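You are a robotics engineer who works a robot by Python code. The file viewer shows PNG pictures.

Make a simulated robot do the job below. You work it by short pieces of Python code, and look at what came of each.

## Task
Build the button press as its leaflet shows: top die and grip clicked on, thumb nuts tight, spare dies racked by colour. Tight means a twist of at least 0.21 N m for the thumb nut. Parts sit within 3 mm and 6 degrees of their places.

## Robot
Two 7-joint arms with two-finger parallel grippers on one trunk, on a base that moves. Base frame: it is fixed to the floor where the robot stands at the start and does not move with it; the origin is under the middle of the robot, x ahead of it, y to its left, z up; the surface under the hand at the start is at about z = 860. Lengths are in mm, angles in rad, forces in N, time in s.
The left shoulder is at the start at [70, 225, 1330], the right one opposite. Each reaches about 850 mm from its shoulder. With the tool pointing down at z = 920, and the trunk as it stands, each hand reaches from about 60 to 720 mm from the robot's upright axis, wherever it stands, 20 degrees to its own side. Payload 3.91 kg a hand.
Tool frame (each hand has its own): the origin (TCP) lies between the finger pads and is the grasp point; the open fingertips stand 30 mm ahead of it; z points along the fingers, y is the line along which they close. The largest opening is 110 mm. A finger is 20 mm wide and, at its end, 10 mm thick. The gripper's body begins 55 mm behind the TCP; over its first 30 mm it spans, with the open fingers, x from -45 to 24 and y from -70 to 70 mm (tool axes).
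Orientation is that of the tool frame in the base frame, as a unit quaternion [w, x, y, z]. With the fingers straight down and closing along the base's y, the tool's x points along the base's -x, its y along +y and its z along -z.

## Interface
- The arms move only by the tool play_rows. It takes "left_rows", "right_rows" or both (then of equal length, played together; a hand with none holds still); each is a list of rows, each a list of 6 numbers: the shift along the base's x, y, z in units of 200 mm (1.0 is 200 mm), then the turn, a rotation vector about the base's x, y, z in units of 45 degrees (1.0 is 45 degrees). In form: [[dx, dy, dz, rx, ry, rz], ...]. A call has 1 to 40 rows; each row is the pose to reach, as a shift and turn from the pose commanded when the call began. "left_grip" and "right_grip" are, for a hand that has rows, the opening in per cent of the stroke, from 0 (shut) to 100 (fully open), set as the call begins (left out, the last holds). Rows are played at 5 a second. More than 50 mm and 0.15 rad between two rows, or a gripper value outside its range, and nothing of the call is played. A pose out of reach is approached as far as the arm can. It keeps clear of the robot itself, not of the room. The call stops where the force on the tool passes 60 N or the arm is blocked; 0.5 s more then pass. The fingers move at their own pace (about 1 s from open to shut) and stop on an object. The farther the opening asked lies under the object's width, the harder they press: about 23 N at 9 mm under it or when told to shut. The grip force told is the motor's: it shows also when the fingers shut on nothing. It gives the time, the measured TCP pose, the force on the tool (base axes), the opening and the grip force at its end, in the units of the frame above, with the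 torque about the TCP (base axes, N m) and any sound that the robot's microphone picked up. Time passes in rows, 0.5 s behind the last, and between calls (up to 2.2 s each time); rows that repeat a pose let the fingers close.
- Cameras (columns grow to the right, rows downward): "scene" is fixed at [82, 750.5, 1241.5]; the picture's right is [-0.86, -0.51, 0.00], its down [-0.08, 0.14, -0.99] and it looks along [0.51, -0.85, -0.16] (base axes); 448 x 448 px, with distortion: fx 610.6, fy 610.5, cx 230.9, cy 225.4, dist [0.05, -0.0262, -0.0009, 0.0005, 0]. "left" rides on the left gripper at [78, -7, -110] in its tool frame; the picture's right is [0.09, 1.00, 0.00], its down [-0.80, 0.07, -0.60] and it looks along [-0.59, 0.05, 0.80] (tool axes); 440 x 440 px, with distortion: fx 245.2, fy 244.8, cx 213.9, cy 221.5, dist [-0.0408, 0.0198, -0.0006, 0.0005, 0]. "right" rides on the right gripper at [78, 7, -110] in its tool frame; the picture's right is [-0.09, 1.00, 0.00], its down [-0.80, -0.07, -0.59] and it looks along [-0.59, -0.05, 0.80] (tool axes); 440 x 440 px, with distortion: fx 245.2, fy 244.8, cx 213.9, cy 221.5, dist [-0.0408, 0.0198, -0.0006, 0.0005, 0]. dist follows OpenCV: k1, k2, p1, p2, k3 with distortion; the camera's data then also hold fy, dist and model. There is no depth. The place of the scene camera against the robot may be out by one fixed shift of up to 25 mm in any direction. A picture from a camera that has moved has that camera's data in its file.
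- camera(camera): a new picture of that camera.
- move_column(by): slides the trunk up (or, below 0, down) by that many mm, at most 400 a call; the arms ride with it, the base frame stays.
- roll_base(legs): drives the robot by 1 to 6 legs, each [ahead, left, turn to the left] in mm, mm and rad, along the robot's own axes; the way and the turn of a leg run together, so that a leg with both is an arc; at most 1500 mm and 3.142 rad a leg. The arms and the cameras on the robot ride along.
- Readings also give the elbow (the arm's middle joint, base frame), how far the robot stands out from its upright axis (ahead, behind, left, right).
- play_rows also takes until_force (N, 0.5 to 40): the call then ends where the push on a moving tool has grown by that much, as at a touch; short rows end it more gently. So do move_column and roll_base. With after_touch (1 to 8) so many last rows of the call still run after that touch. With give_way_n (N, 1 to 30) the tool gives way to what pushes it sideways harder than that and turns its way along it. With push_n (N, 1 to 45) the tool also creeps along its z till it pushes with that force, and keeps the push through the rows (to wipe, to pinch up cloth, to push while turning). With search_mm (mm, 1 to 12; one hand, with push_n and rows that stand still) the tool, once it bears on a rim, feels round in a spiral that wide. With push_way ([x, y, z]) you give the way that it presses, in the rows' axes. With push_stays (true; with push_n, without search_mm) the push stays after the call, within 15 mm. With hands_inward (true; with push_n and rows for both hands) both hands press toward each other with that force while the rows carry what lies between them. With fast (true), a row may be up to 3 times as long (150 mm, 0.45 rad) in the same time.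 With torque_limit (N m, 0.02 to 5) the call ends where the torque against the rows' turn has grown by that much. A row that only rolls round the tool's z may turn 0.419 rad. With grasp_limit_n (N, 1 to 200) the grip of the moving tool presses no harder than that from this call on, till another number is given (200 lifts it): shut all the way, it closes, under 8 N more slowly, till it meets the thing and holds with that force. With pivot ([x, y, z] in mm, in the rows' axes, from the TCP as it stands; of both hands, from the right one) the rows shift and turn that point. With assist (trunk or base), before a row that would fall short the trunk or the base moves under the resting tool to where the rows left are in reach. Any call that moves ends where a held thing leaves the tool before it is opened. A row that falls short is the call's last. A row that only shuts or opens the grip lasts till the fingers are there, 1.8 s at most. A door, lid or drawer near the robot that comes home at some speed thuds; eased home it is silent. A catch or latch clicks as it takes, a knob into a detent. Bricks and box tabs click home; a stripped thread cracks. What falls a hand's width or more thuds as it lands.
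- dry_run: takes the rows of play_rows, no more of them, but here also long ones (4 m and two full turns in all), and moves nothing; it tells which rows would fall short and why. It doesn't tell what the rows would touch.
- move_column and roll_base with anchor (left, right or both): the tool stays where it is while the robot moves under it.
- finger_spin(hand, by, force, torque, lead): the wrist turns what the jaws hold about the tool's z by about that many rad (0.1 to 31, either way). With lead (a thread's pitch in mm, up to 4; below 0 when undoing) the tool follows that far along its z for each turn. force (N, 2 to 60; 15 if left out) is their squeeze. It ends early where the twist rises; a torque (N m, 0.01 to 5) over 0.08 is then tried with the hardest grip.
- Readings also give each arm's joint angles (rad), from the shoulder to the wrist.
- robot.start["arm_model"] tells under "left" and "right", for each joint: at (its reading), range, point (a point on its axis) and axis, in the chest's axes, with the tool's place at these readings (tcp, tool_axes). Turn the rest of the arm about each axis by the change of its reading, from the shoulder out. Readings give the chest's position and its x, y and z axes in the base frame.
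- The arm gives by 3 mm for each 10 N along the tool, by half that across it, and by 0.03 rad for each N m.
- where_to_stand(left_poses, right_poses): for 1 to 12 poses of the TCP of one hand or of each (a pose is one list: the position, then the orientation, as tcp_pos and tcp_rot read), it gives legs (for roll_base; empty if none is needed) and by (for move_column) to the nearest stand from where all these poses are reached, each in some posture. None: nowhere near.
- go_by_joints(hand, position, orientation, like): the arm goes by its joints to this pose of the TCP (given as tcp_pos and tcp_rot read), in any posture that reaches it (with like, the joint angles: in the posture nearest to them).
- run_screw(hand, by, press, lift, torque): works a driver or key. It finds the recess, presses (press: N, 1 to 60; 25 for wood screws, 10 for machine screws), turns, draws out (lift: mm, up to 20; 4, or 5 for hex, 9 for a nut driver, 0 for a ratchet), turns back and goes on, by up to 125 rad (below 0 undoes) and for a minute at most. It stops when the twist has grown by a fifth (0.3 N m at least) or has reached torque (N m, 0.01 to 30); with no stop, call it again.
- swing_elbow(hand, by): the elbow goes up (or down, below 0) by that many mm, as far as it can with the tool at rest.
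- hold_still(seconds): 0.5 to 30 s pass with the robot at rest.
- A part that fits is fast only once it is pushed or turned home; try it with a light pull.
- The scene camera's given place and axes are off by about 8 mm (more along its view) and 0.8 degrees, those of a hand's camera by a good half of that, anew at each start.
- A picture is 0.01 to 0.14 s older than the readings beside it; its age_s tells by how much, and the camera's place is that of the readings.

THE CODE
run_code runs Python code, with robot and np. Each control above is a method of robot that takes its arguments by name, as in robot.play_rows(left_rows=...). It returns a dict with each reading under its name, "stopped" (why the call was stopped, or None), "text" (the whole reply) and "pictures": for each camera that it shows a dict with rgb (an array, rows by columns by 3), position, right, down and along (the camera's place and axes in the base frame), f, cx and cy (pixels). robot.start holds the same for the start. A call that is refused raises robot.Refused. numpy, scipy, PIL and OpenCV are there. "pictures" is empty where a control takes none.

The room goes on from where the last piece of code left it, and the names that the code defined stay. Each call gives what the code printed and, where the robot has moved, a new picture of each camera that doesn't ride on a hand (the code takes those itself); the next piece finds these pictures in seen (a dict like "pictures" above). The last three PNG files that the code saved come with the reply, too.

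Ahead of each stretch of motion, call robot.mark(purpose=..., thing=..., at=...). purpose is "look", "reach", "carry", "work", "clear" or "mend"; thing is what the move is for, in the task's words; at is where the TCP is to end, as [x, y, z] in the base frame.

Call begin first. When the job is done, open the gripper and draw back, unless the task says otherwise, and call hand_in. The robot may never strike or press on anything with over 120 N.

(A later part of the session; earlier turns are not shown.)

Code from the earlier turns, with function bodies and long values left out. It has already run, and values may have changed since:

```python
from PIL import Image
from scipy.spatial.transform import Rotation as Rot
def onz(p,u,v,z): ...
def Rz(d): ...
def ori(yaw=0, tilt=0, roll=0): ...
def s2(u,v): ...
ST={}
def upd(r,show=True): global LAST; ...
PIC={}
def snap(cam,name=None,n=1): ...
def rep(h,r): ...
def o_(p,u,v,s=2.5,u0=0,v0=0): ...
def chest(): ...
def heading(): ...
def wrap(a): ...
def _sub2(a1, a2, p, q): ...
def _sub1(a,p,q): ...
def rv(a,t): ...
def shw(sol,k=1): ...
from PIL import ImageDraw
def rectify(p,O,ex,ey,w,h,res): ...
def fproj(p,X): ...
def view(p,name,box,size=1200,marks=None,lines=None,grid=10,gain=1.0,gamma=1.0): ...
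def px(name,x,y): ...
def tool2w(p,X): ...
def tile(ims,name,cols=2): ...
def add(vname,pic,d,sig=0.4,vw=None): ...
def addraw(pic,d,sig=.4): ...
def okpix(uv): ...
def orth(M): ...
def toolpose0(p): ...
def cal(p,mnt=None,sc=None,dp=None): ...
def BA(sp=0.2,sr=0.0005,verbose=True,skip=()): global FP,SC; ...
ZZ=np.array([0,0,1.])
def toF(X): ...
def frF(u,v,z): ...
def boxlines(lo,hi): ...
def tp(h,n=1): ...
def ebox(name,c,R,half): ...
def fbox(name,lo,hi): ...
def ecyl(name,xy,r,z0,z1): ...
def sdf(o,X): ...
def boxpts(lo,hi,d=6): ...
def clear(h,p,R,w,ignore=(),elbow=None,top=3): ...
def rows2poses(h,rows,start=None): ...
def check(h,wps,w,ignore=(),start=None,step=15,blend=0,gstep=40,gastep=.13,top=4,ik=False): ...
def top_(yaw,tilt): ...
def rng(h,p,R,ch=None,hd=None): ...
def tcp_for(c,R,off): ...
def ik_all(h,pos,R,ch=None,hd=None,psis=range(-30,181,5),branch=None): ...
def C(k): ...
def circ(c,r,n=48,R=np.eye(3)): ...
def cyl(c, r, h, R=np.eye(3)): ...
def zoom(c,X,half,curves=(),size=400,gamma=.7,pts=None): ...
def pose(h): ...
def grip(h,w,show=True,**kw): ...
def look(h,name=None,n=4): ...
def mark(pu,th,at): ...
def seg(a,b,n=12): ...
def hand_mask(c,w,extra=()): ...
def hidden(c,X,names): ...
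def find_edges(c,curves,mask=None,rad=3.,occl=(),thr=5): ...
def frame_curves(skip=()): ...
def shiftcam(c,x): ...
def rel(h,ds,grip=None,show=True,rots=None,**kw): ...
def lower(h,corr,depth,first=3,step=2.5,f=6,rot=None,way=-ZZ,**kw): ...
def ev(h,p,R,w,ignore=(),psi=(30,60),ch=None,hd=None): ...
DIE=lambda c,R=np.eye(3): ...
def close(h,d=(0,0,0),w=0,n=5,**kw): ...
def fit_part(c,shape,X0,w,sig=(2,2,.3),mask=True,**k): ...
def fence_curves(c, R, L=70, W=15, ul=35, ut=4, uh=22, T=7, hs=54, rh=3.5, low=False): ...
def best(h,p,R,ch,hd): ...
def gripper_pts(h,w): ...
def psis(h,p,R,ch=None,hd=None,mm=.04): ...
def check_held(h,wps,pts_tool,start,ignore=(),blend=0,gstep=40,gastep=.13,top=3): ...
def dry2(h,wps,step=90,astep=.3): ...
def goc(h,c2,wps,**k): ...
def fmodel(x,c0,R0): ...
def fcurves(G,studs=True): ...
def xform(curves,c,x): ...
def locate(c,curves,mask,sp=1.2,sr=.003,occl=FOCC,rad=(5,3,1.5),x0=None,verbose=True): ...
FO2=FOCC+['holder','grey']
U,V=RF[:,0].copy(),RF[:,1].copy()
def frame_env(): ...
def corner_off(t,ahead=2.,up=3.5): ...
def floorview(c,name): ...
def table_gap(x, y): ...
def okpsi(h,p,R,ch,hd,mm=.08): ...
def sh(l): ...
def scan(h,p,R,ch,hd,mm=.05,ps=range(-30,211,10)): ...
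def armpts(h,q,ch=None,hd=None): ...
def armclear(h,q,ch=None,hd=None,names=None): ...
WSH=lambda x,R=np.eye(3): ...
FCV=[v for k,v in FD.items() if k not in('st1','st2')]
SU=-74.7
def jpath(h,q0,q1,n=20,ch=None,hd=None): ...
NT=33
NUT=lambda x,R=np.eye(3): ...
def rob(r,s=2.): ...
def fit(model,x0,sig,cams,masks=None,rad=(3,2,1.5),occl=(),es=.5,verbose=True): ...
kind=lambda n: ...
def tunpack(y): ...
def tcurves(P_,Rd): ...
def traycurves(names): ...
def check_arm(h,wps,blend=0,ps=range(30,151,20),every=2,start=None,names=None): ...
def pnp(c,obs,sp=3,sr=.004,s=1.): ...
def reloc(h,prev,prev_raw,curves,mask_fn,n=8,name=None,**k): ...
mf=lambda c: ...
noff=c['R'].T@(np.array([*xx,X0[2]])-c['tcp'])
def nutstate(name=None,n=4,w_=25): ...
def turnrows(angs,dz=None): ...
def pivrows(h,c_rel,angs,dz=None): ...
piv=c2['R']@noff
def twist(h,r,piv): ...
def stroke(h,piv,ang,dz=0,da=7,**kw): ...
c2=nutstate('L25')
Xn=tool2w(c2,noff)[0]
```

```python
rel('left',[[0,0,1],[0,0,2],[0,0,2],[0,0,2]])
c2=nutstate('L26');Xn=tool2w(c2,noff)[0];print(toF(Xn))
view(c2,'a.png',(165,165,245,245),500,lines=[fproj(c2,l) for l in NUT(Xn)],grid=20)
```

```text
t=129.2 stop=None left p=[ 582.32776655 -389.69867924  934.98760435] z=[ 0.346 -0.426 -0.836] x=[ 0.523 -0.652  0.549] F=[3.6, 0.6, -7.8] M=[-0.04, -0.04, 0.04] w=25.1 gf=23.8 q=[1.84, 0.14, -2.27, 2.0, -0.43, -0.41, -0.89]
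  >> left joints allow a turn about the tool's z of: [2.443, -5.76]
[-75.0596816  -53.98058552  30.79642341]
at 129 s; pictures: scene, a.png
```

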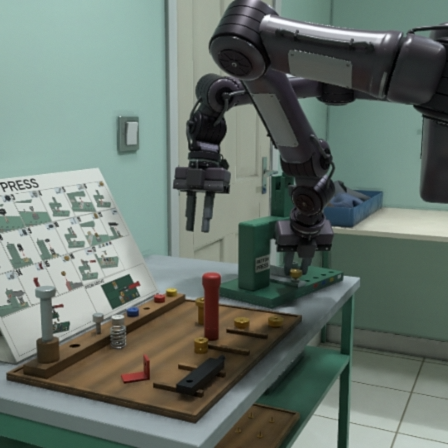

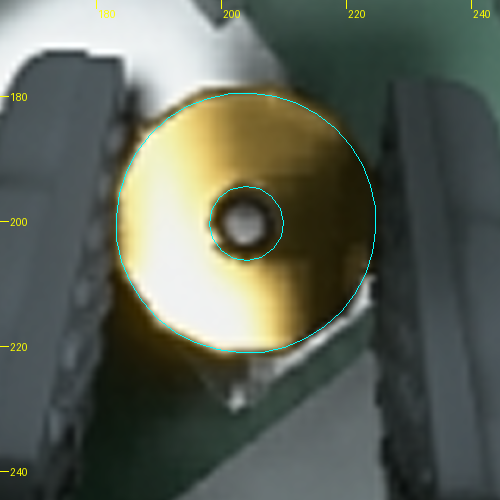

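```python
def roll_pose(center,top_z,heading_,tilt,zc,s,roll=180):
    R=ori(heading_,tilt,roll);o=corner_off(tilt,s,top_z-zc)*([1,1,1] if roll==180 else[-1,1,1]);return tcp_for(center+ZZ*top_z,R,o),R
NF=frF(-74.9,-54,0)
pr,Rr_=roll_pose(NF,30.5,-42,NT,10,3)
f_=Rz(-42)[:,0];l_=Rz(-42)[:,1]
print([clear('left',pr+f_*a+l_*b,Rr_,29,['st1','wF'],top=3) for a,b in[(11,2.5),(11,-2.5),(-11,0)]])
d=pr-c2['tcp']+np.array([.55,.1,-2.4]);rot=Rot.from_matrix(Rr_@c2['R'].T).as_rotvec();d0=np.array([.55,.1,-2.4])
rel('left',[d0]*3+[d0+(d-d0)*t for t in(.35,.7,1)],rots=[rot*t for t in(0,0,0,.35,.7,1)],grip=30)
c2=nutstate('L27',w_=30);print(c2['tcp']-pr)
def polyangle(c,X,R_=13.3):
    """phase of the twelve-sided outline, degrees modulo 30, and mean radius"""
    cv_=circ(X,R_,180);e=find_edges(c,[cv_],hand_mask(c,ST[c['cam']+'_gripper_width']+2),1.5)
    Q=np.array([onz(c,*q[2],X[2]) for q in e])-X;a=np.arctan2(Q[:,1],Q[:,0]);r_=np.hypot(Q[:,0],Q[:,1])
    A=np.c_[np.ones(len(a)),np.cos(a),np.sin(a),np.cos(12*a),np.sin(12*a)];k=np.linalg.lstsq(A,r_,rcond=None)[0]
    return round(np.degrees(np.arctan2(k[4],k[3]))/12%30,1),k[:3].round(2),np.hypot(k[3],k[4]).round(2)
print(polyangle(c2,NF+ZZ*30.5))
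view(c2,'a.png',(140,140,270,260),700,lines=[fproj(c2,l) for l in NUT(NF+ZZ*30.5)],grid=20)
```

```text
[[(3.0, 'finger', 'fence'), (9.1, 'body', 'column'), (9.4, 'body', 'arm')], [(3.0, 'finger', 'fence'), (8.1, 'finger', 'fenceup'), (10.0, 'finger', 'base')], [(4.7, 'finger', 'fence'), (10.0, 'finger', 'base'), (24.2, 'finger', 'fenceup')]]
t=130.8 stop=None left p=[ 580.11461741 -390.25889597  923.52305611] z=[ 0.403 -0.361 -0.841] x=[ 0.627 -0.561  0.54 ] F=[0.2, -0.7, 0.5] M=[-0.03, -0.01, 0.0] w=30.1 gf=0.0 q=[1.78, 0.1, -2.23, 1.97, -0.55, -0.51, -0.7]
  >> left joints allow a turn about the tool's z of: [1.745, -6.283]
[ 0.45732791 -0.84839014  1.15836458]
(np.float64(4.7), array([13.54,  0.12, -0.15]), np.float64(0.14))
at 131 s; pictures: scene, a.png
```

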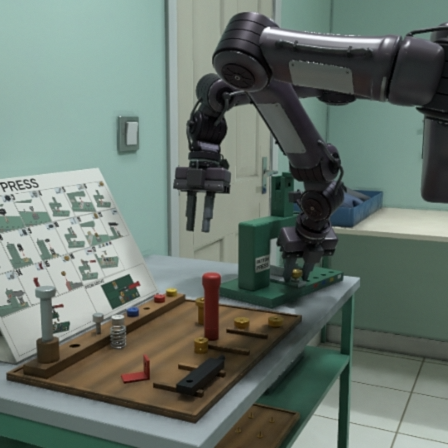

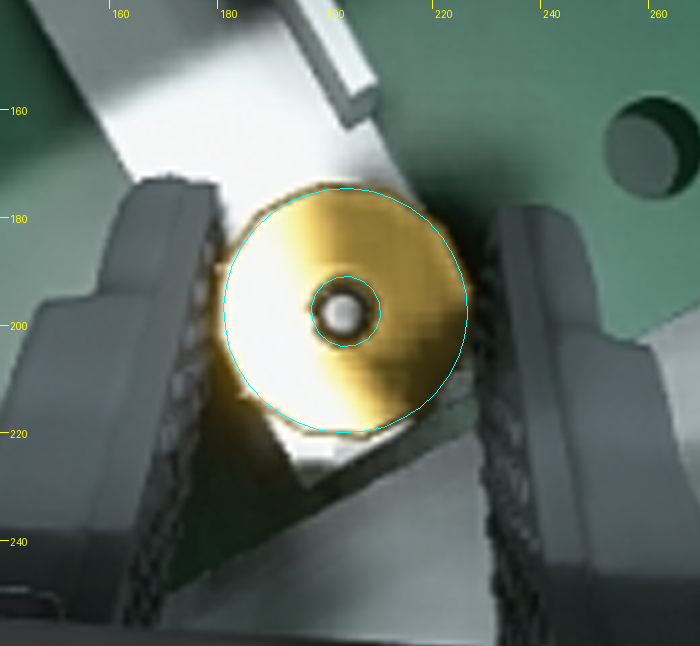

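```python
e0=(pr-c2['tcp'])*.8
r=rel('left',[e0-l_*3.2,e0-l_*3.2+f_*5,e0-l_*3.2+f_*10])
c2=nutstate('L28',w_=30);dd=c2['tcp']-pr;print('fwd',dd@f_,'left',dd@l_,'z',dd[2],'F left',np.array(r['left_ft_force'])@l_,'F fwd',np.array(r['left_ft_force'])@f_)
print(polyangle(c2,NF+ZZ*30.4))
view(c2,'a.png',(140,140,270,260),700,lines=[fproj(c2,l) for l in NUT(NF+ZZ*30.5)],grid=20)
```

```text
t=131.7 stop=None left p=[ 584.17924477 -395.5763662   922.70590892] z=[ 0.403 -0.359 -0.842] x=[ 0.625 -0.564  0.539] F=[-0.7, 4.9, 5.6] M=[0.17, -0.11, 0.08] w=31.0 gf=1.8 q=[1.77, 0.08, -2.22, 1.94, -0.56, -0.5, -0.7]
  >> left joints allow a turn about the tool's z of: [1.571, -6.283]
fwd 6.949801750052577 left -1.5587815403506546 z 1.0529758726211185 F left 3.1730182203880313 F fwd -3.7989413489925816
(np.float64(26.4), array([13.4 ,  0.11, -0.04]), np.float64(0.09))
at 132 s; pictures: scene, a.png
```

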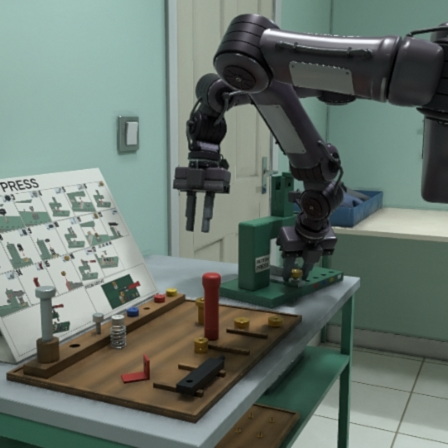

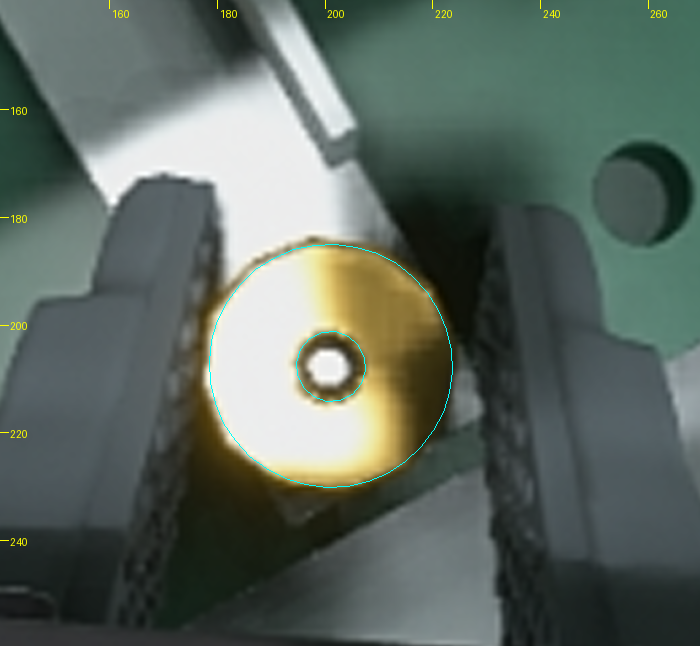

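```python
r=rel('left',[[0,0,1.5],[0,0,3],[0,0,3],[0,0,3]])
def rollrep(r,name=None,top=30.4):
    c2=nutstate(name,w_=ST['left_gripper_width']);dd=c2['tcp']-pr;F=np.array(r['left_ft_force'])
    print('fwd %.1f left %.1f z %.1f | F fwd %.1f left %.1f up %.1f'%(dd@f_,dd@l_,dd[2],F@f_,F@l_,F[2]),polyangle(c2,NF+ZZ*top));return c2
c2=rollrep(r,'L29')
sc=cal(snap('scene',None,8))
tile([view(c2,None,(165,165,245,245),600,grid=20),zoom(sc,frF(SU,-54,18),30,[],600)],'a.png')
```

```text
t=132.6 stop=None left p=[ 584.90423606 -397.45957623  924.51716758] z=[ 0.402 -0.358 -0.843] x=[ 0.625 -0.565  0.538] F=[2.4, 3.4, -1.3] M=[0.06, -0.03, 0.03] w=31.0 gf=1.6 q=[1.77, 0.08, -2.22, 1.94, -0.56, -0.49, -0.69]
  >> left joints allow a turn about the tool's z of: [1.571, -6.283]
fwd 9.1 left -1.5 z 2.3 | F fwd -0.5 left 4.1 up -1.3 (np.float64(0.5), array([13.52, -0.13,  0.14]), np.float64(0.15))
at 133 s; pictures: scene, a.png
```

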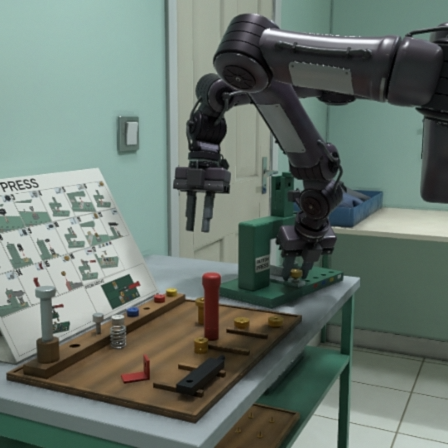

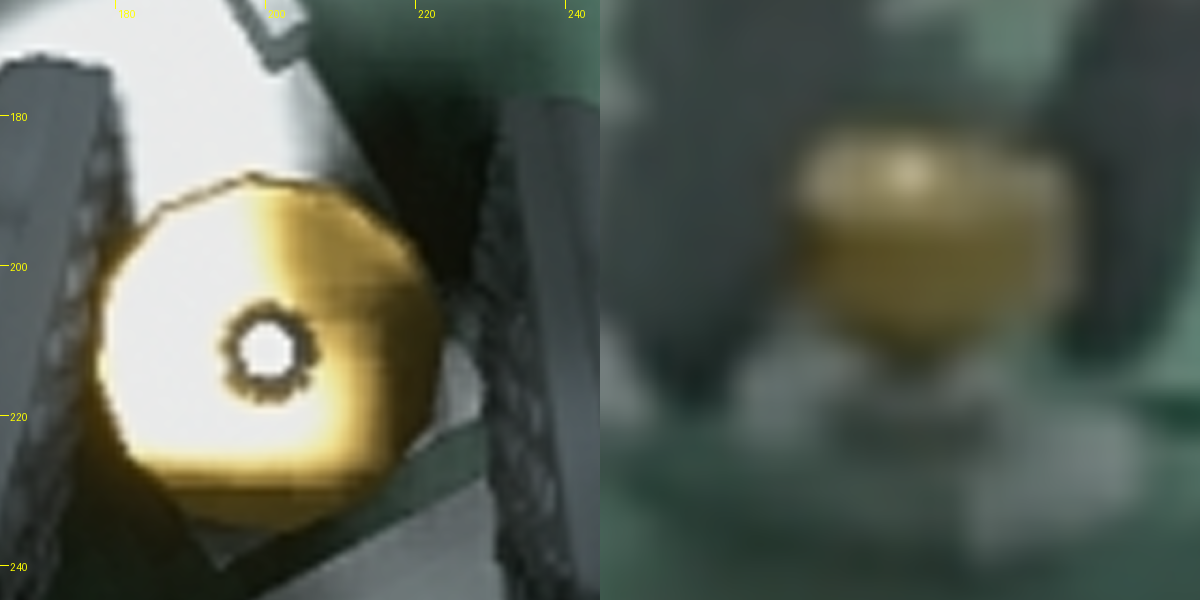

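```python
LOC={}
def located(k,w_):
    if k not in LOC:
        c=cal(PIC[k]);LOC[k]=locate(c,FCV,hand_mask(c,w_),occl=FO2+['fence','fenceup'],verbose=False)
    return LOC[k]
def topview(c,X,half=18,res=14,gamma=1.0):
    im=rectify(c,X-U*half+V*half,U,-V,2*half,2*half,res);im=Image.fromarray((255*(im/255.)**gamma).astype(np.uint8));d=ImageDraw.Draw(im);m=half*res
    for a in range(0,360,10):
        k=1.5 if a%30==0 else .6;d.line([m+15.2*res*np.cos(np.radians(a)),m-15.2*res*np.sin(np.radians(a)),m+(15.2+k)*res*np.cos(np.radians(a)),m-(15.2+k)*res*np.sin(np.radians(a))],fill=(0,255,255))
    return im
tile([topview(located(k,w_),NF+ZZ*30.5) for k,w_ in[('L23',25),('L24',25),('L26',25),('L27',30),('L28',31),('L29',31)]],'a.png',3)
```

```text
at 133 s; pictures: a.png
```

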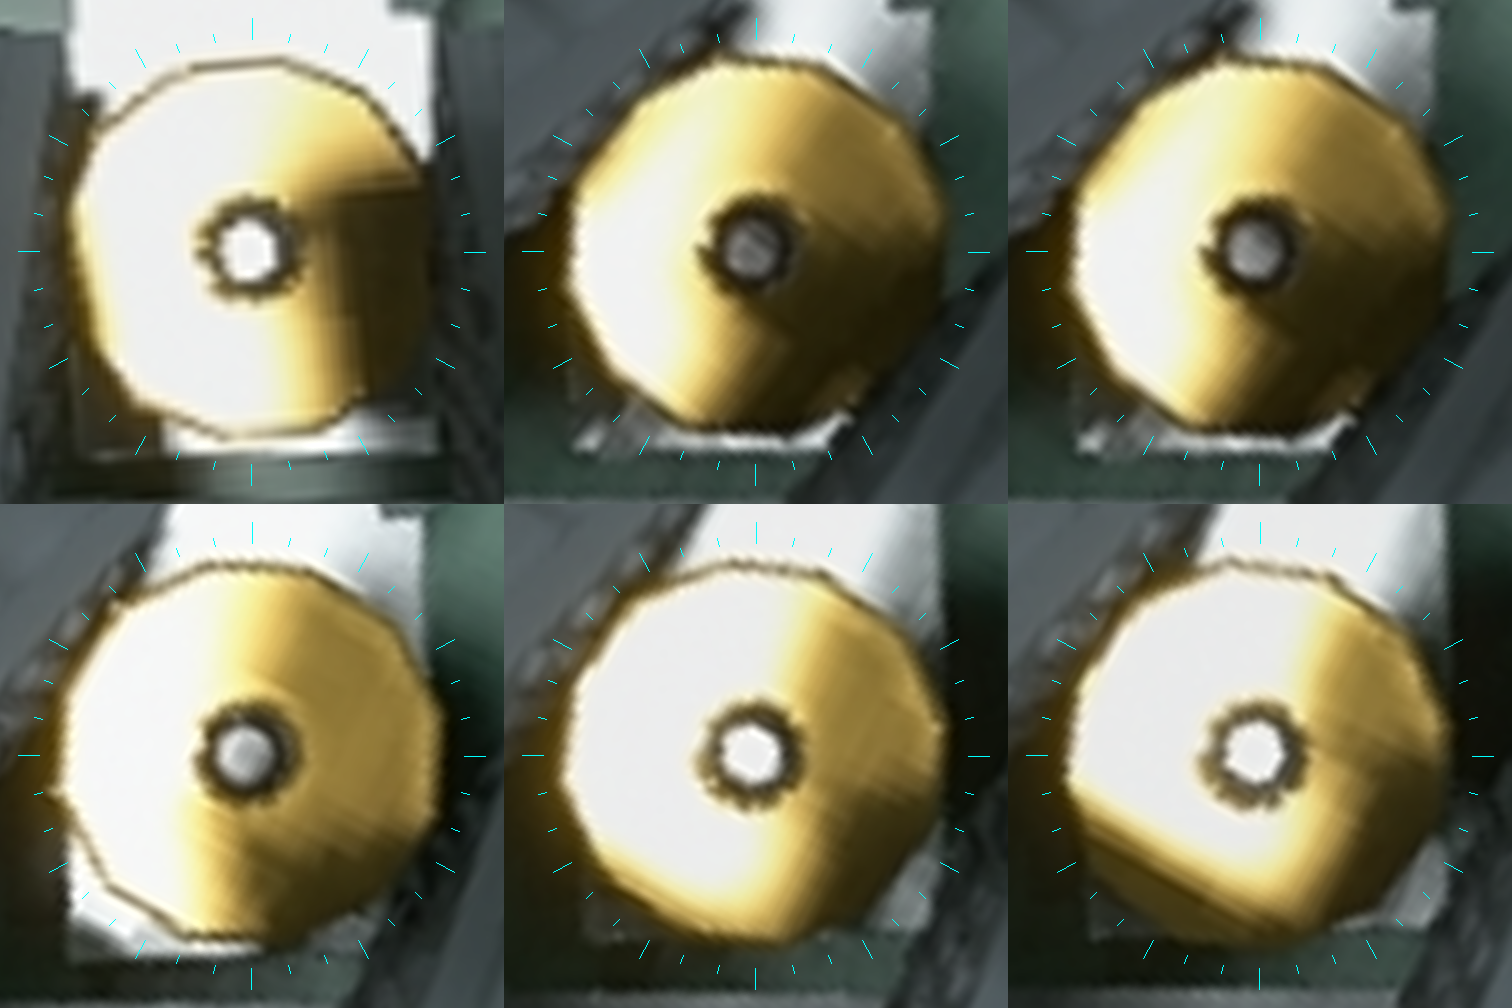

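```python
ims=[]
for i,ds in enumerate([[l_*4,l_*6.4],[-f_*3],[-f_*3],[-f_*3]]):
    r=rel('left',ds,show=False);c2=rollrep(r,'L3%d'%i);ims.append(topview(c2,NF+ZZ*30.5))
tile(ims,'a.png',4)
```

```text
fwd 9.7 left 2.1 z 3.8 | F fwd 0.4 left -1.0 up -1.6 (np.float64(29.5), array([13.6 , -0.14,  0.21]), np.float64(0.18))
fwd 8.3 left 1.9 z 4.0 | F fwd 1.4 left -2.2 up -0.6 (np.float64(0.3), array([13.49,  0.02,  0.06]), np.float64(0.13))
fwd 4.6 left 1.8 z 4.1 | F fwd 1.2 left -3.4 up 0.2 (np.float64(21.5), array([13.5 ,  0.09,  0.12]), np.float64(0.18))
fwd 1.1 left 1.8 z 3.8 | F fwd 1.0 left -3.0 up -0.2 (np.float64(20.0), array([13.46,  0.35, -0.07]), np.float64(0.12))
at 135 s; pictures: scene
```

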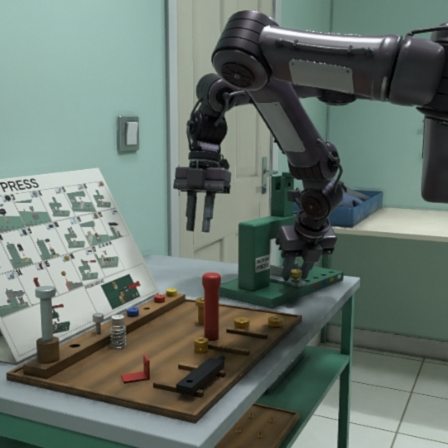

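View /workdir/runs/start0/a.png

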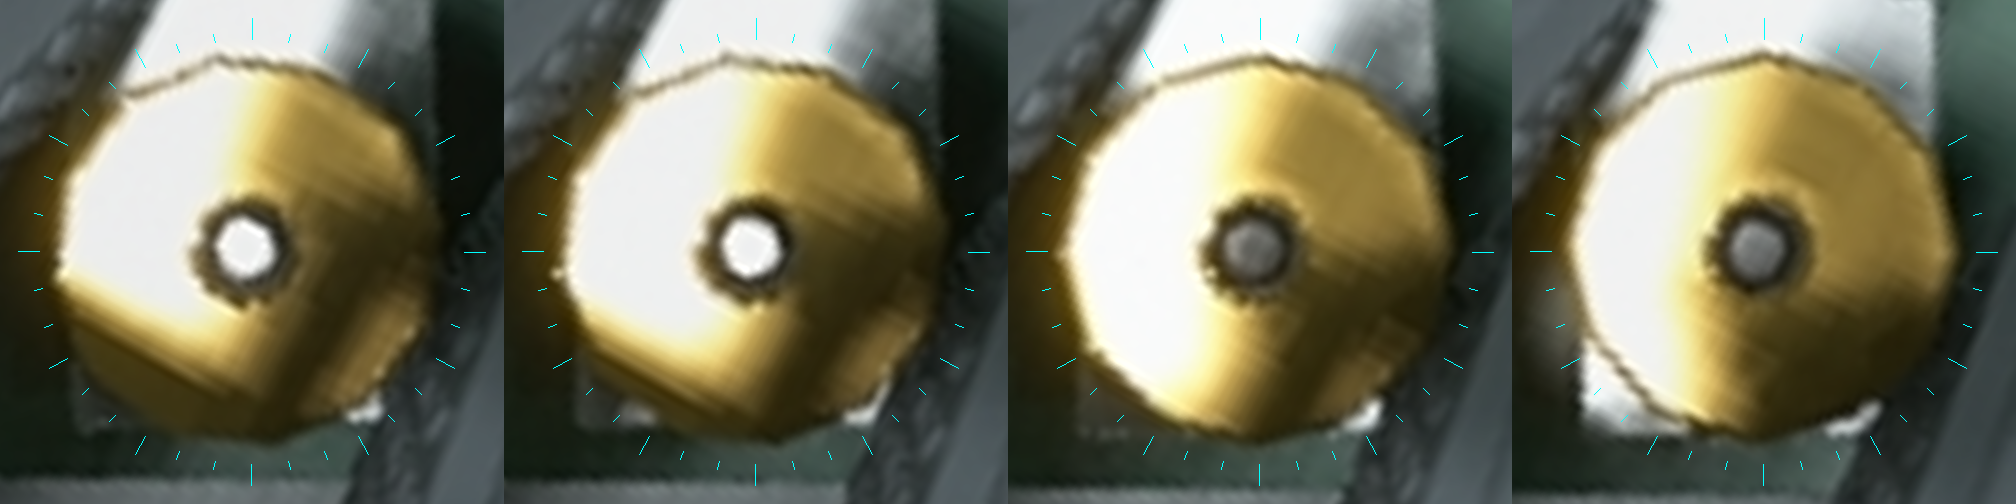

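```python
import inspect
mark('work','thumb nut',pr-f_*8+l_*2+ZZ*3.8)
r=rel('left',[l_*1.5,l_*1.5-f_*2.3,l_*1.5-f_*4.6,l_*1.5-f_*4.6,l_*1.5-f_*4.6],show=False)
cA=rollrep(r,'L34')
r=rel('left',[-f_*2.3,-f_*4.6,-f_*4.6,-f_*4.6],show=False)
cB=rollrep(r,'L35')
tile([topview(c,NF+ZZ*30.4) for c in(cA,cB)]+[view(cB,None,(130,120,330,320),500)],'a.png',3)
```

```text
fwd -4.5 left 2.3 z 3.5 | F fwd 0.0 left -3.6 up 1.2 (np.float64(4.3), array([13.63,  0.13, -0.15]), np.float64(0.11))
fwd -8.1 left 2.8 z 2.7 | F fwd 1.1 left -3.6 up -0.2 (np.float64(21.6), array([13.57,  0.25, -0.13]), np.float64(0.06))
at 137 s; pictures: scene, a.png
```

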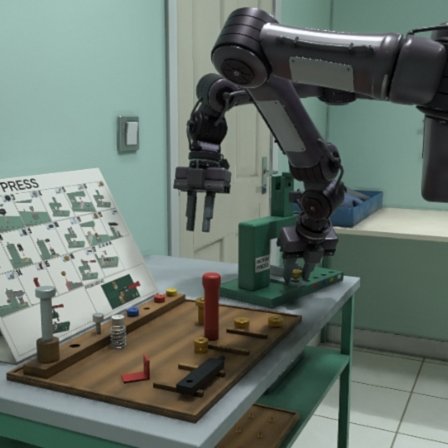

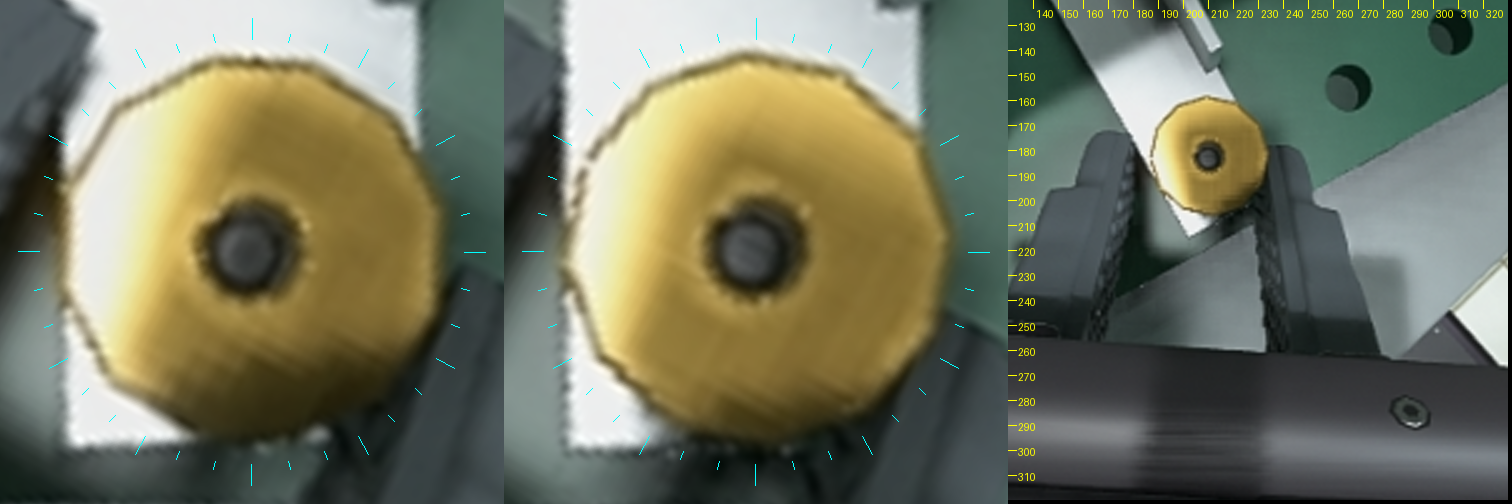

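```python
def rollrows(f,l,n,L=18,W=9.4,dz=0,start=0):
    """from the back end with the right pad on the nut: n loops that roll the nut clockwise"""
    ds=[]
    for k in range(n):
        z=ZZ*dz
        ds+=[-l*W*.8+z,-l*W+z,-l*W+f*L/3+z,-l*W+f*L*2/3+z,-l*W+f*L+z,-l*W*.2+f*L+z,f*L+z,f*L*2/3+z,f*L/3+z,z]
    return ds
mark('work','thumb nut',pr-f_*8+l_*2+ZZ*3.8)
ds=rollrows(f_,l_,3,dz=0.7);r=rel('left',ds+[ds[-1]]*2,show=False);print(r['stopped'],r['t'])
cC=rollrep(r,'L36')
tile([topview(c,NF+ZZ*30.4) for c in(cB,cC)]+[view(cC,None,(130,120,330,320),500)],'a.png',3)
```

```text
None 143.4
fwd -7.7 left 2.6 z 3.5 | F fwd 0.9 left -4.2 up -0.2 (np.float64(16.6), array([13.57,  0.19, -0.04]), np.float64(0.07))
at 143 s; pictures: scene, a.png
```

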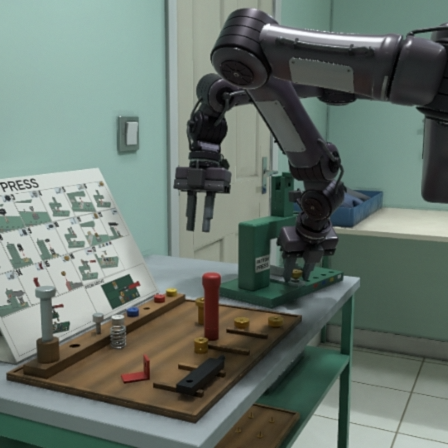

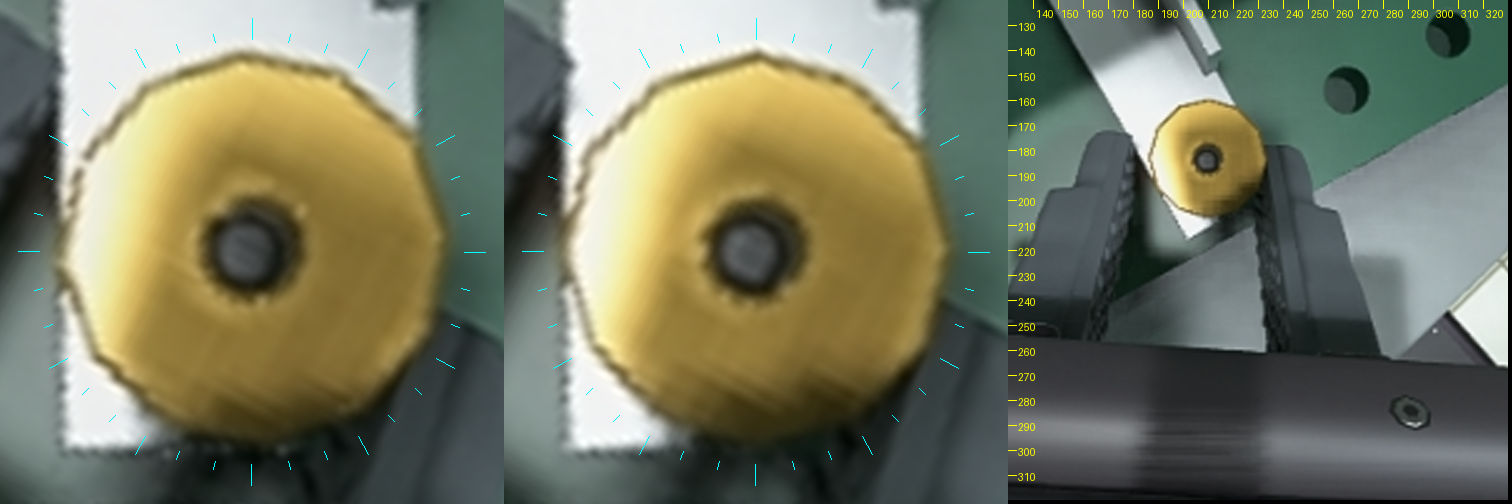

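```python
from scipy.ndimage import map_coordinates,gaussian_filter1d
def radprof(c,X,angs,r0=11.5,r1=15.5):
    rs=np.arange(r0,r1,.05);out=[]
    im=c['rgb'].astype(float);yel=(im[...,0]+im[...,1])/2-im[...,2]
    for a in angs:
        P=X+np.outer(rs,U*np.cos(np.radians(a))+V*np.sin(np.radians(a)));uv=np.array(fproj(c,P))
        if uv.shape[0]==2 and uv.shape[1]!=2: uv=uv.T
        g=map_coordinates(im.mean(2),[uv[:,1],uv[:,0]],order=3);d=gaussian_filter1d(g,3,order=1)
        y=map_coordinates(yel,[uv[:,1],uv[:,0]],order=3);dy=gaussian_filter1d(y,3,order=1)
        out.append((rs[np.argmin(d[5:-5])+5],rs[np.argmin(dy[5:-5])+5]))
    return np.array(out)
angs=np.arange(0,360,2)
def polyfit(c,X,sel):
    o=radprof(c,X,angs)[:,0];a=np.radians(angs);m=sel.copy()
    A=np.c_[np.ones(len(a)),np.cos(a),np.sin(a),np.cos(12*a),np.sin(12*a)]
    for it in range(4):
        k=np.linalg.lstsq(A[m],o[m],rcond=None)[0];res=o-A@k;m=sel&(abs(res)<max(.12,2.5*res[m].std()))
    return k[:3].round(3),round(np.degrees(np.arctan2(k[4],k[3]))/12%30,1),np.hypot(k[3],k[4]).round(2),m.sum()
sel=(angs<130)|((angs>215)&(angs<285))|(angs>345)
for c in(cA,cB,cC): print(polyfit(c,NF+ZZ*30.4,sel),toF(c['position']).round(1))
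```

```text
(array([13.06 ,  0.095,  0.082]), np.float64(13.4), np.float64(0.23), np.int64(92)) [-84.3 -59.8 175.9]
(array([13.122,  0.16 ,  0.128]), np.float64(3.2), np.float64(0.17), np.int64(89)) [-86.3 -62.6 175.1]
(array([13.069,  0.153,  0.021]), np.float64(0.7), np.float64(0.15), np.int64(94)) [-86.2 -62.4 175.9]
at 143 s; pictures: none, as the robot has not moved
```

```python
S0=snap('scene','Sn0',16)
def rollrows(f,l,n,L=18,W=11.4,o=0):
    ds=[]
    for k in range(n):
        ds+=[-l*W*.8,-l*W,-l*W+f*L/3,-l*W+f*L*2/3,-l*W+f*L,-l*W+f*L,-l*W*.2+f*L,f*L,f*L*2/3,f*L/3,f*0,f*0]
    return [d+l*o for d in ds]
mark('work','thumb nut',pr-f_*8+l_*2+ZZ*3.8)
ds=rollrows(f_,l_,3,o=1);r=rel('left',ds+[ds[-1]]*1,show=False);print(r['stopped'],r['t'])
cD=rollrep(r,'L37');print(polyfit(cD,NF+ZZ*30.4,sel),toF(cD['position']).round(1))
S1=snap('scene','Sn1',16)
tile([view(s,None,(280,255,320,295),500) for s in(S0,S1)]+[topview(cD,NF+ZZ*30.4)],'a.png',3)
```

```text
None 150.9
fwd -6.6 left 2.2 z 3.9 | F fwd 2.2 left -4.8 up 0.3 (np.float64(2.9), array([13.55,  0.27,  0.03]), np.float64(0.12))
(array([13.114,  0.165, -0.12 ]), np.float64(9.8), np.float64(0.33), np.int64(93)) [-85.6 -61.6 176.3]
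at 151 s; pictures: scene, a.png
```

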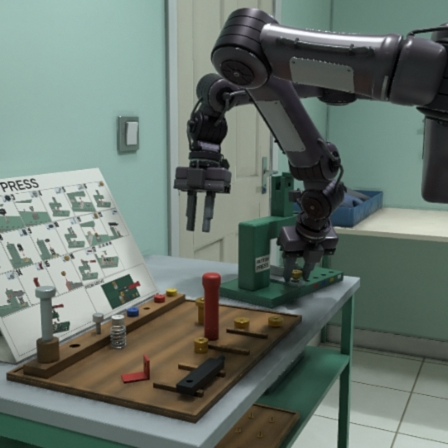

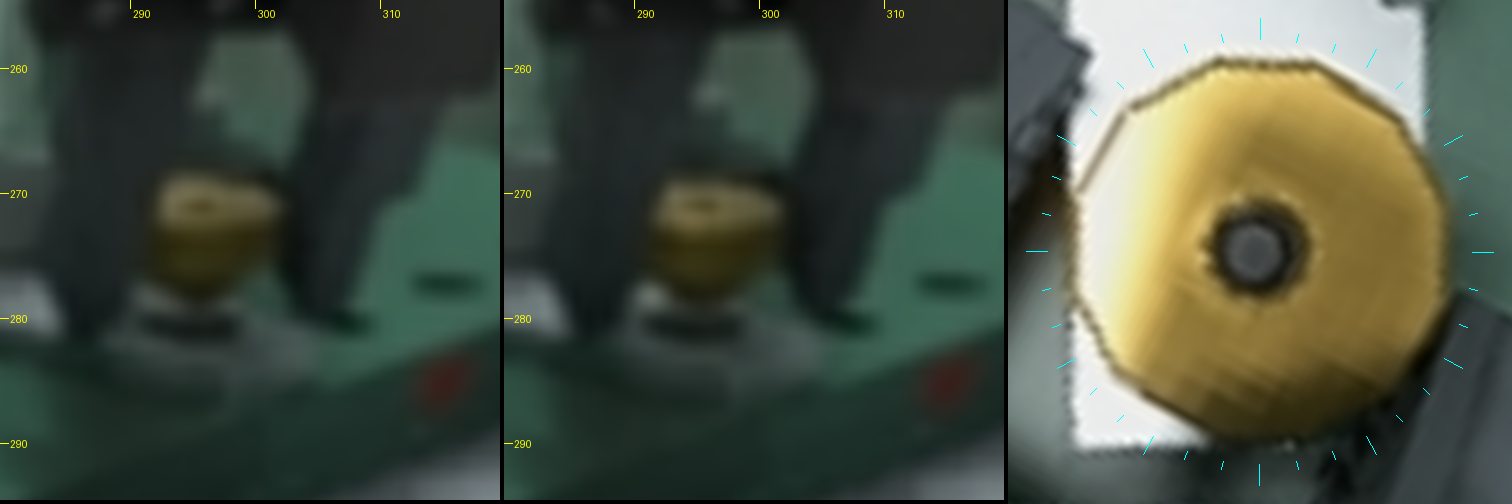

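```python
import os
print(sorted(os.listdir('.'))[-30:]); print([k for k in PIC.keys()][-25:])
def yel(s): 
    im=s['rgb'].astype(float);return np.clip((im[...,0]-im[...,2]),0,None)
for s in(S0,S1):
    y=yel(s)[265:282,293:298].mean(1);print(y.round(0), (y*np.arange(265,282)).sum()/y.sum())
for s in(S0,S1): print(s['rgb'][265:284,294:297].mean((1,2)).round(0))
cs=cal(S1)
L=[fproj(cs,circ(NF+ZZ*z,r_,40)) for z,r_ in((30.4,13.2),(20.4,13.2),(12,11),(8,11))]
print(np.array(L[0]).shape,fproj(cs,np.array([NF+ZZ*z for z in(30.4,26.6,12,8,0)])))
view(S1,'a.png',(275,255,325,295),1200,lines=L,gamma=.6)
```

```text
['.link', '.mark', '.new', '.shown', 'a.png', 'b.png', 'c.png', 'left0.png', 'now.json', 'pics', 'printed.txt', 'right0.png', 'scene0.png']
['R4', 'R5', 'g_w1', 'R6', 'R7', 'R8', 'R9', 'L22', 'L23', 'L24', 'L25', 'L26', 'L27', 'L28', 'L29', 'L30', 'L31', 'L32', 'L33', 'L34', 'L35', 'L36', 'Sn0', 'L37', 'Sn1']
[ 0.  0.  0.  5. 19. 32. 38. 38. 35. 33. 30. 26. 19. 10.  2.  0.  0.] 272.99444058373865
[ 0.  0.  0.  1. 14. 29. 38. 43. 41. 37. 33. 30. 23. 13.  4.  0.  0.] 273.32833876221497
[43. 42. 39. 45. 76. 95. 74. 76. 52. 37. 39. 39. 29. 28. 45. 38. 26. 44. 61.]
[46. 42. 36. 36. 55. 84. 75. 90. 65. 41. 40. 41. 32. 27. 39. 36. 26. 42. 60.]
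(41, 2) [[295.50011063 270.38847244]
 [295.45683678 272.12416644]
 [295.29148777 278.77705623]
 [295.24643764 280.59541453]
 [295.15665804 284.22656616]]
at 151 s; pictures: a.png
```

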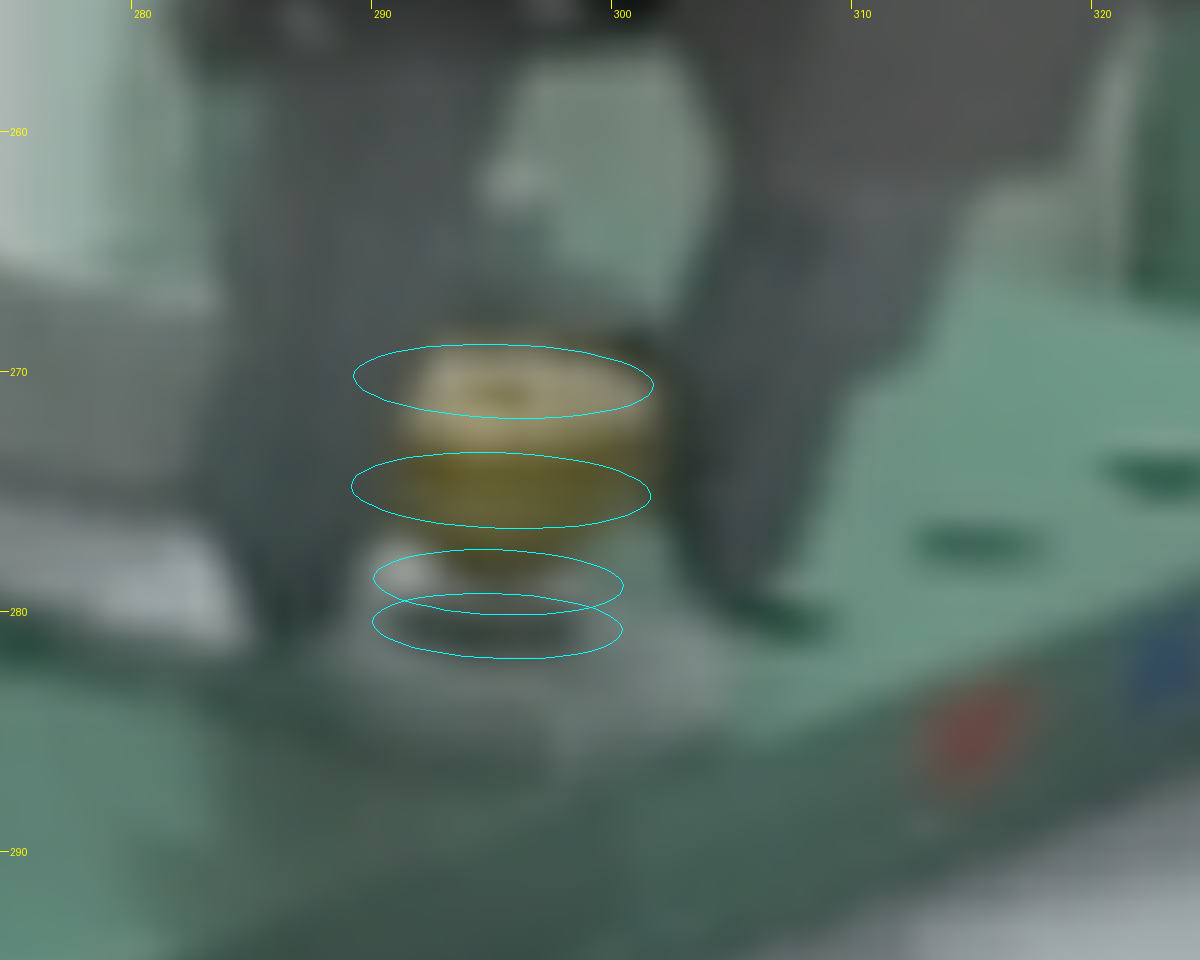

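```python
def nutrow(s):
    y=yel(s)[265:284,293:298].mean(1);return round((y*np.arange(265,284)).sum()/y.sum(),2)
def rollrows(f,l,n,L=20,W=11.4,o=0):
    ds=[]
    for k in range(n):
        ds+=[-l*W*.9,-l*W,-l*W+f*L/3,-l*W+f*L*2/3,-l*W+f*L,-l*W*.1+f*L,f*L,f*L*2/3,f*L/3,f*0]
    return [d+l*o for d in ds]
mark('work','thumb nut',pr-f_*8+l_*2+ZZ*3.8)
for k in range(2):
    r=rel('left',rollrows(f_,l_,4),show=False);F=np.array(r['left_ft_force'])
    S2=snap('scene','Sn2',8);print(r['stopped'],r['t'],nutrow(S2),'F',(F@f_).round(1),(F@l_).round(1),F[2])
    if F@f_>3.5 or r['stopped']: break
cD=rollrep(r,'L38')
tile([view(s,None,(280,255,320,295),500,gamma=.6) for s in(S1,S2)]+[topview(cD,NF+ZZ*28)],'a.png',3)
```

```text
None 159.3 273.42 F 1.2 -4.5 1.2
None 167.8 273.67 F 0.6 -5.6 -1.1
fwd -7.9 left 2.5 z 3.0 | F fwd 0.6 left -5.6 up -1.1 (np.float64(1.8), array([13.38,  0.15,  0.12]), np.float64(0.15))
at 168 s; pictures: scene, a.png
```

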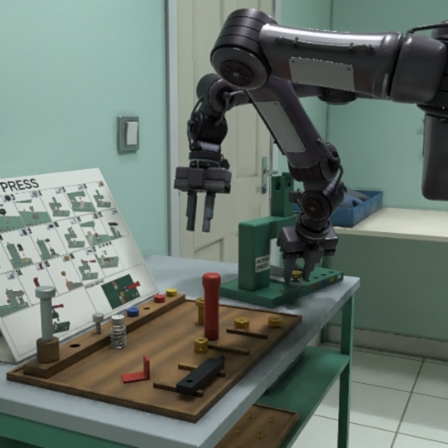

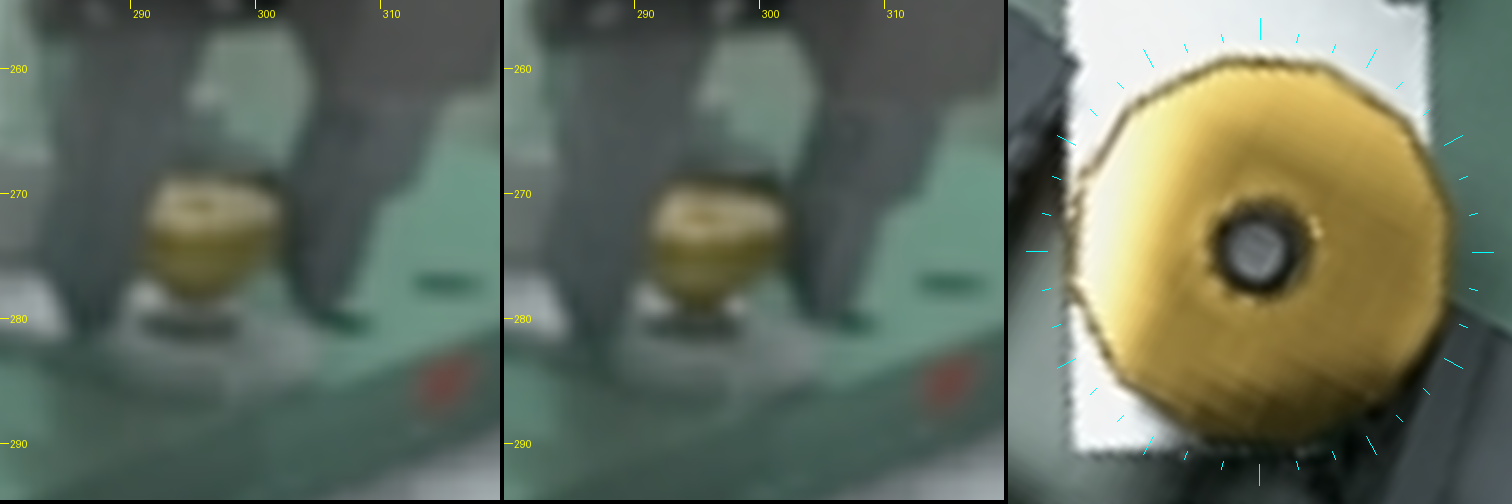

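```python
def prof(s): return s['rgb'][267:283,294:297].mean((1,2)).round(0)
print(prof(S1),prof(S2),sep='\n')
mark('work','thumb nut',pr-f_*8+l_*2+ZZ*3.8)
for k in range(2):
    ds=rollrows(f_,l_,2);r=rel('left',ds+[ds[-1]],show=False);F=np.array(r['left_ft_force'])
    S3=snap('scene','Sn3',8);print(r['stopped'],r['t'],nutrow(S3),'F',(F@f_).round(1),(F@l_).round(1),F[2]);print(prof(S3))
    if F@f_>2.8 or r['stopped']: break
cD=rollrep(r,'L39',27)
tile([view(s,None,(280,255,320,295),500,gamma=.6) for s in(S2,S3)]+[topview(cD,NF+ZZ*27)],'a.png',3)
```

```text
[36. 36. 55. 84. 75. 90. 65. 41. 40. 41. 32. 27. 39. 36. 26. 42.]
[35. 30. 29. 58. 84. 78. 89. 55. 38. 41. 40. 26. 22. 25. 23. 42.]
None 172.2 273.94 F 1.4 -6.2 0.4
[35. 30. 25. 53. 83. 80. 93. 57. 38. 40. 40. 29. 22. 27. 27. 45.]
None 176.7 273.94 F 2.3 -5.7 -0.7
[36. 32. 20. 39. 90. 90. 91. 56. 38. 40. 40. 30. 22. 22. 23. 42.]
fwd -7.0 left 2.2 z 4.1 | F fwd 2.3 left -5.7 up -0.7 (np.float64(17.0), array([13.61,  0.17, -0.19]), np.float64(0.05))
at 177 s; pictures: scene, a.png
```

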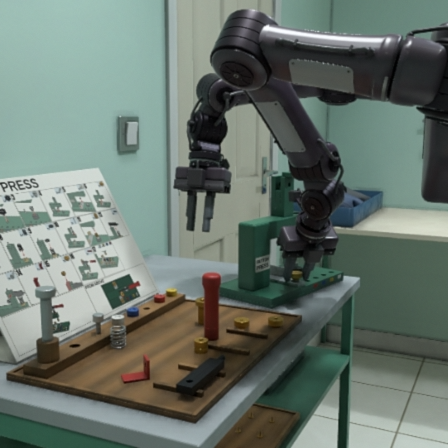

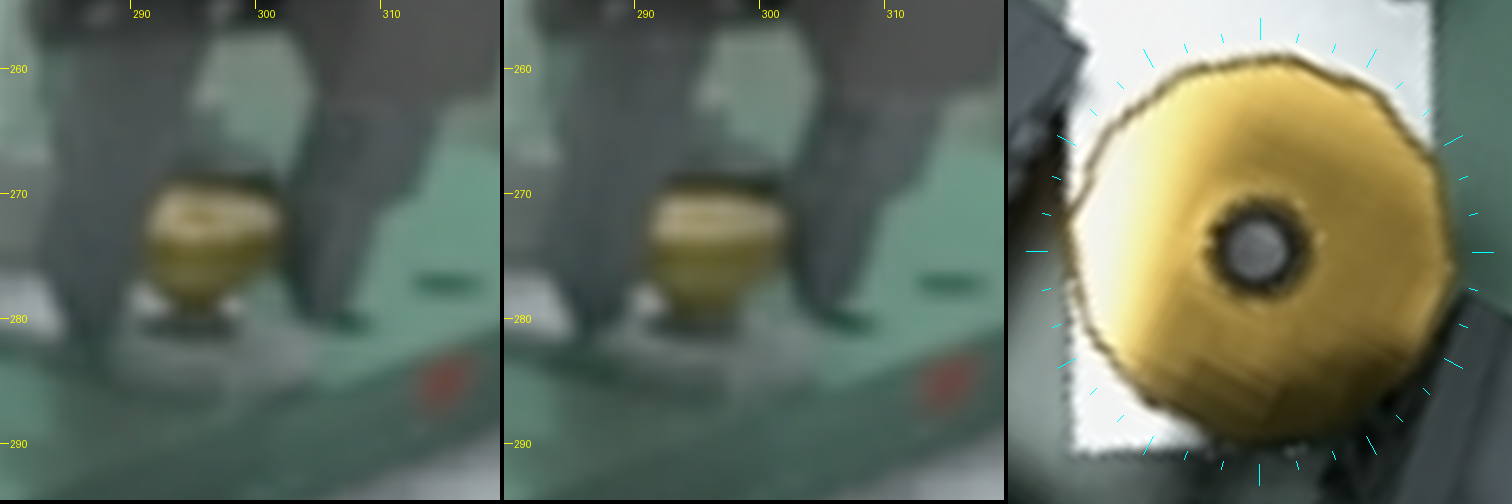

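```python
print(polyfit(cD,NF+ZZ*26.6,sel))
mark('work','thumb nut',pr-f_*8+l_*2+ZZ*3.8)
ds=rollrows(f_,l_,2);r=rel('left',ds+[ds[-1]],show=False)
cE=rollrep(r,'L40',26.6);print(polyfit(cE,NF+ZZ*26.6,sel))
S4=snap('scene','Sn4',8);print(prof(S4),nutrow(S4))
tile([view(S4,None,(280,255,320,295),500,gamma=.6)]+[topview(c,NF+ZZ*26.6) for c in(cD,cE)],'a.png',3)
```

```text
(array([13.51 ,  0.221, -0.305]), np.float64(8.6), np.float64(0.13), np.int64(106))
fwd -6.3 left 2.1 z 4.2 | F fwd 1.6 left -5.3 up 0.1 (np.float64(3.4), array([13.66,  0.15, -0.1 ]), np.float64(0.06))
(array([13.071,  0.136,  0.111]), np.float64(15.0), np.float64(0.16), np.int64(88))
[34. 32. 19. 40. 91. 91. 92. 58. 40. 41. 42. 31. 22. 23. 24. 41.] 274.02
at 181 s; pictures: scene, a.png
```

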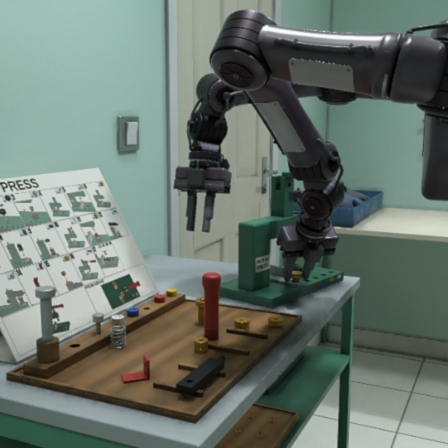

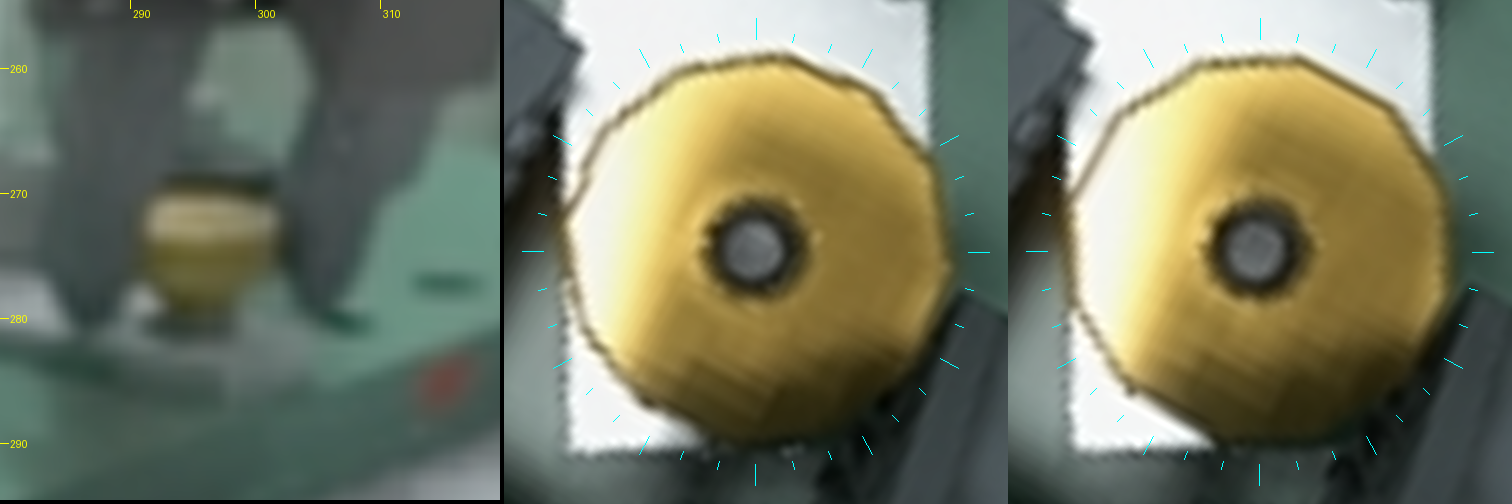

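```python
pc=pr-7.5*f_+5.6*l_+4.2*ZZ
def about(ang,dz=3.8): return NF+Rz(ang)@(pr-NF)+ZZ*dz
angs_=[0,5,12,19,26,32,35,35]
ds=[about(a)-pc for a in angs_];ds[0]=ds[0]*.7
mark('reach','thumb nut',about(35))
r=rel('left',ds,grip=35,rots=[[0,0,np.radians(a)] for a in angs_])
c=nutstate('L41',w_=35);Rn=c['R'] if 'R' in c else None
f2=Rz(-7)[:,0];l2=Rz(-7)[:,1];dd=c['tcp']-about(35);print(dd@f2,dd@l2,dd[2]);print(np.degrees(np.arctan2(c['R'][1,2],c['R'][0,2])))
tile([topview(c,NF+ZZ*26.6),view(c,None,(130,120,330,320),500)],'a.png',2)
```

```text
t=182.6 stop=None left p=[ 576.81193358 -395.41853332  925.65598683] z=[ 0.537 -0.073 -0.84 ] x=[ 0.835 -0.098  0.542] F=[1.4, 0.2, -0.4] M=[-0.01, 0.02, -0.02] w=35.4 gf=0.0 q=[1.62, -0.12, -2.02, 1.83, -1.2, -0.64, 0.17]
  >> left joints allow a turn about the tool's z of: [1.571, -2.967]
-0.5728977999616939 0.07434148241257713 -0.1549964860645332
-7.678439487806663
at 183 s; pictures: scene, a.png
```

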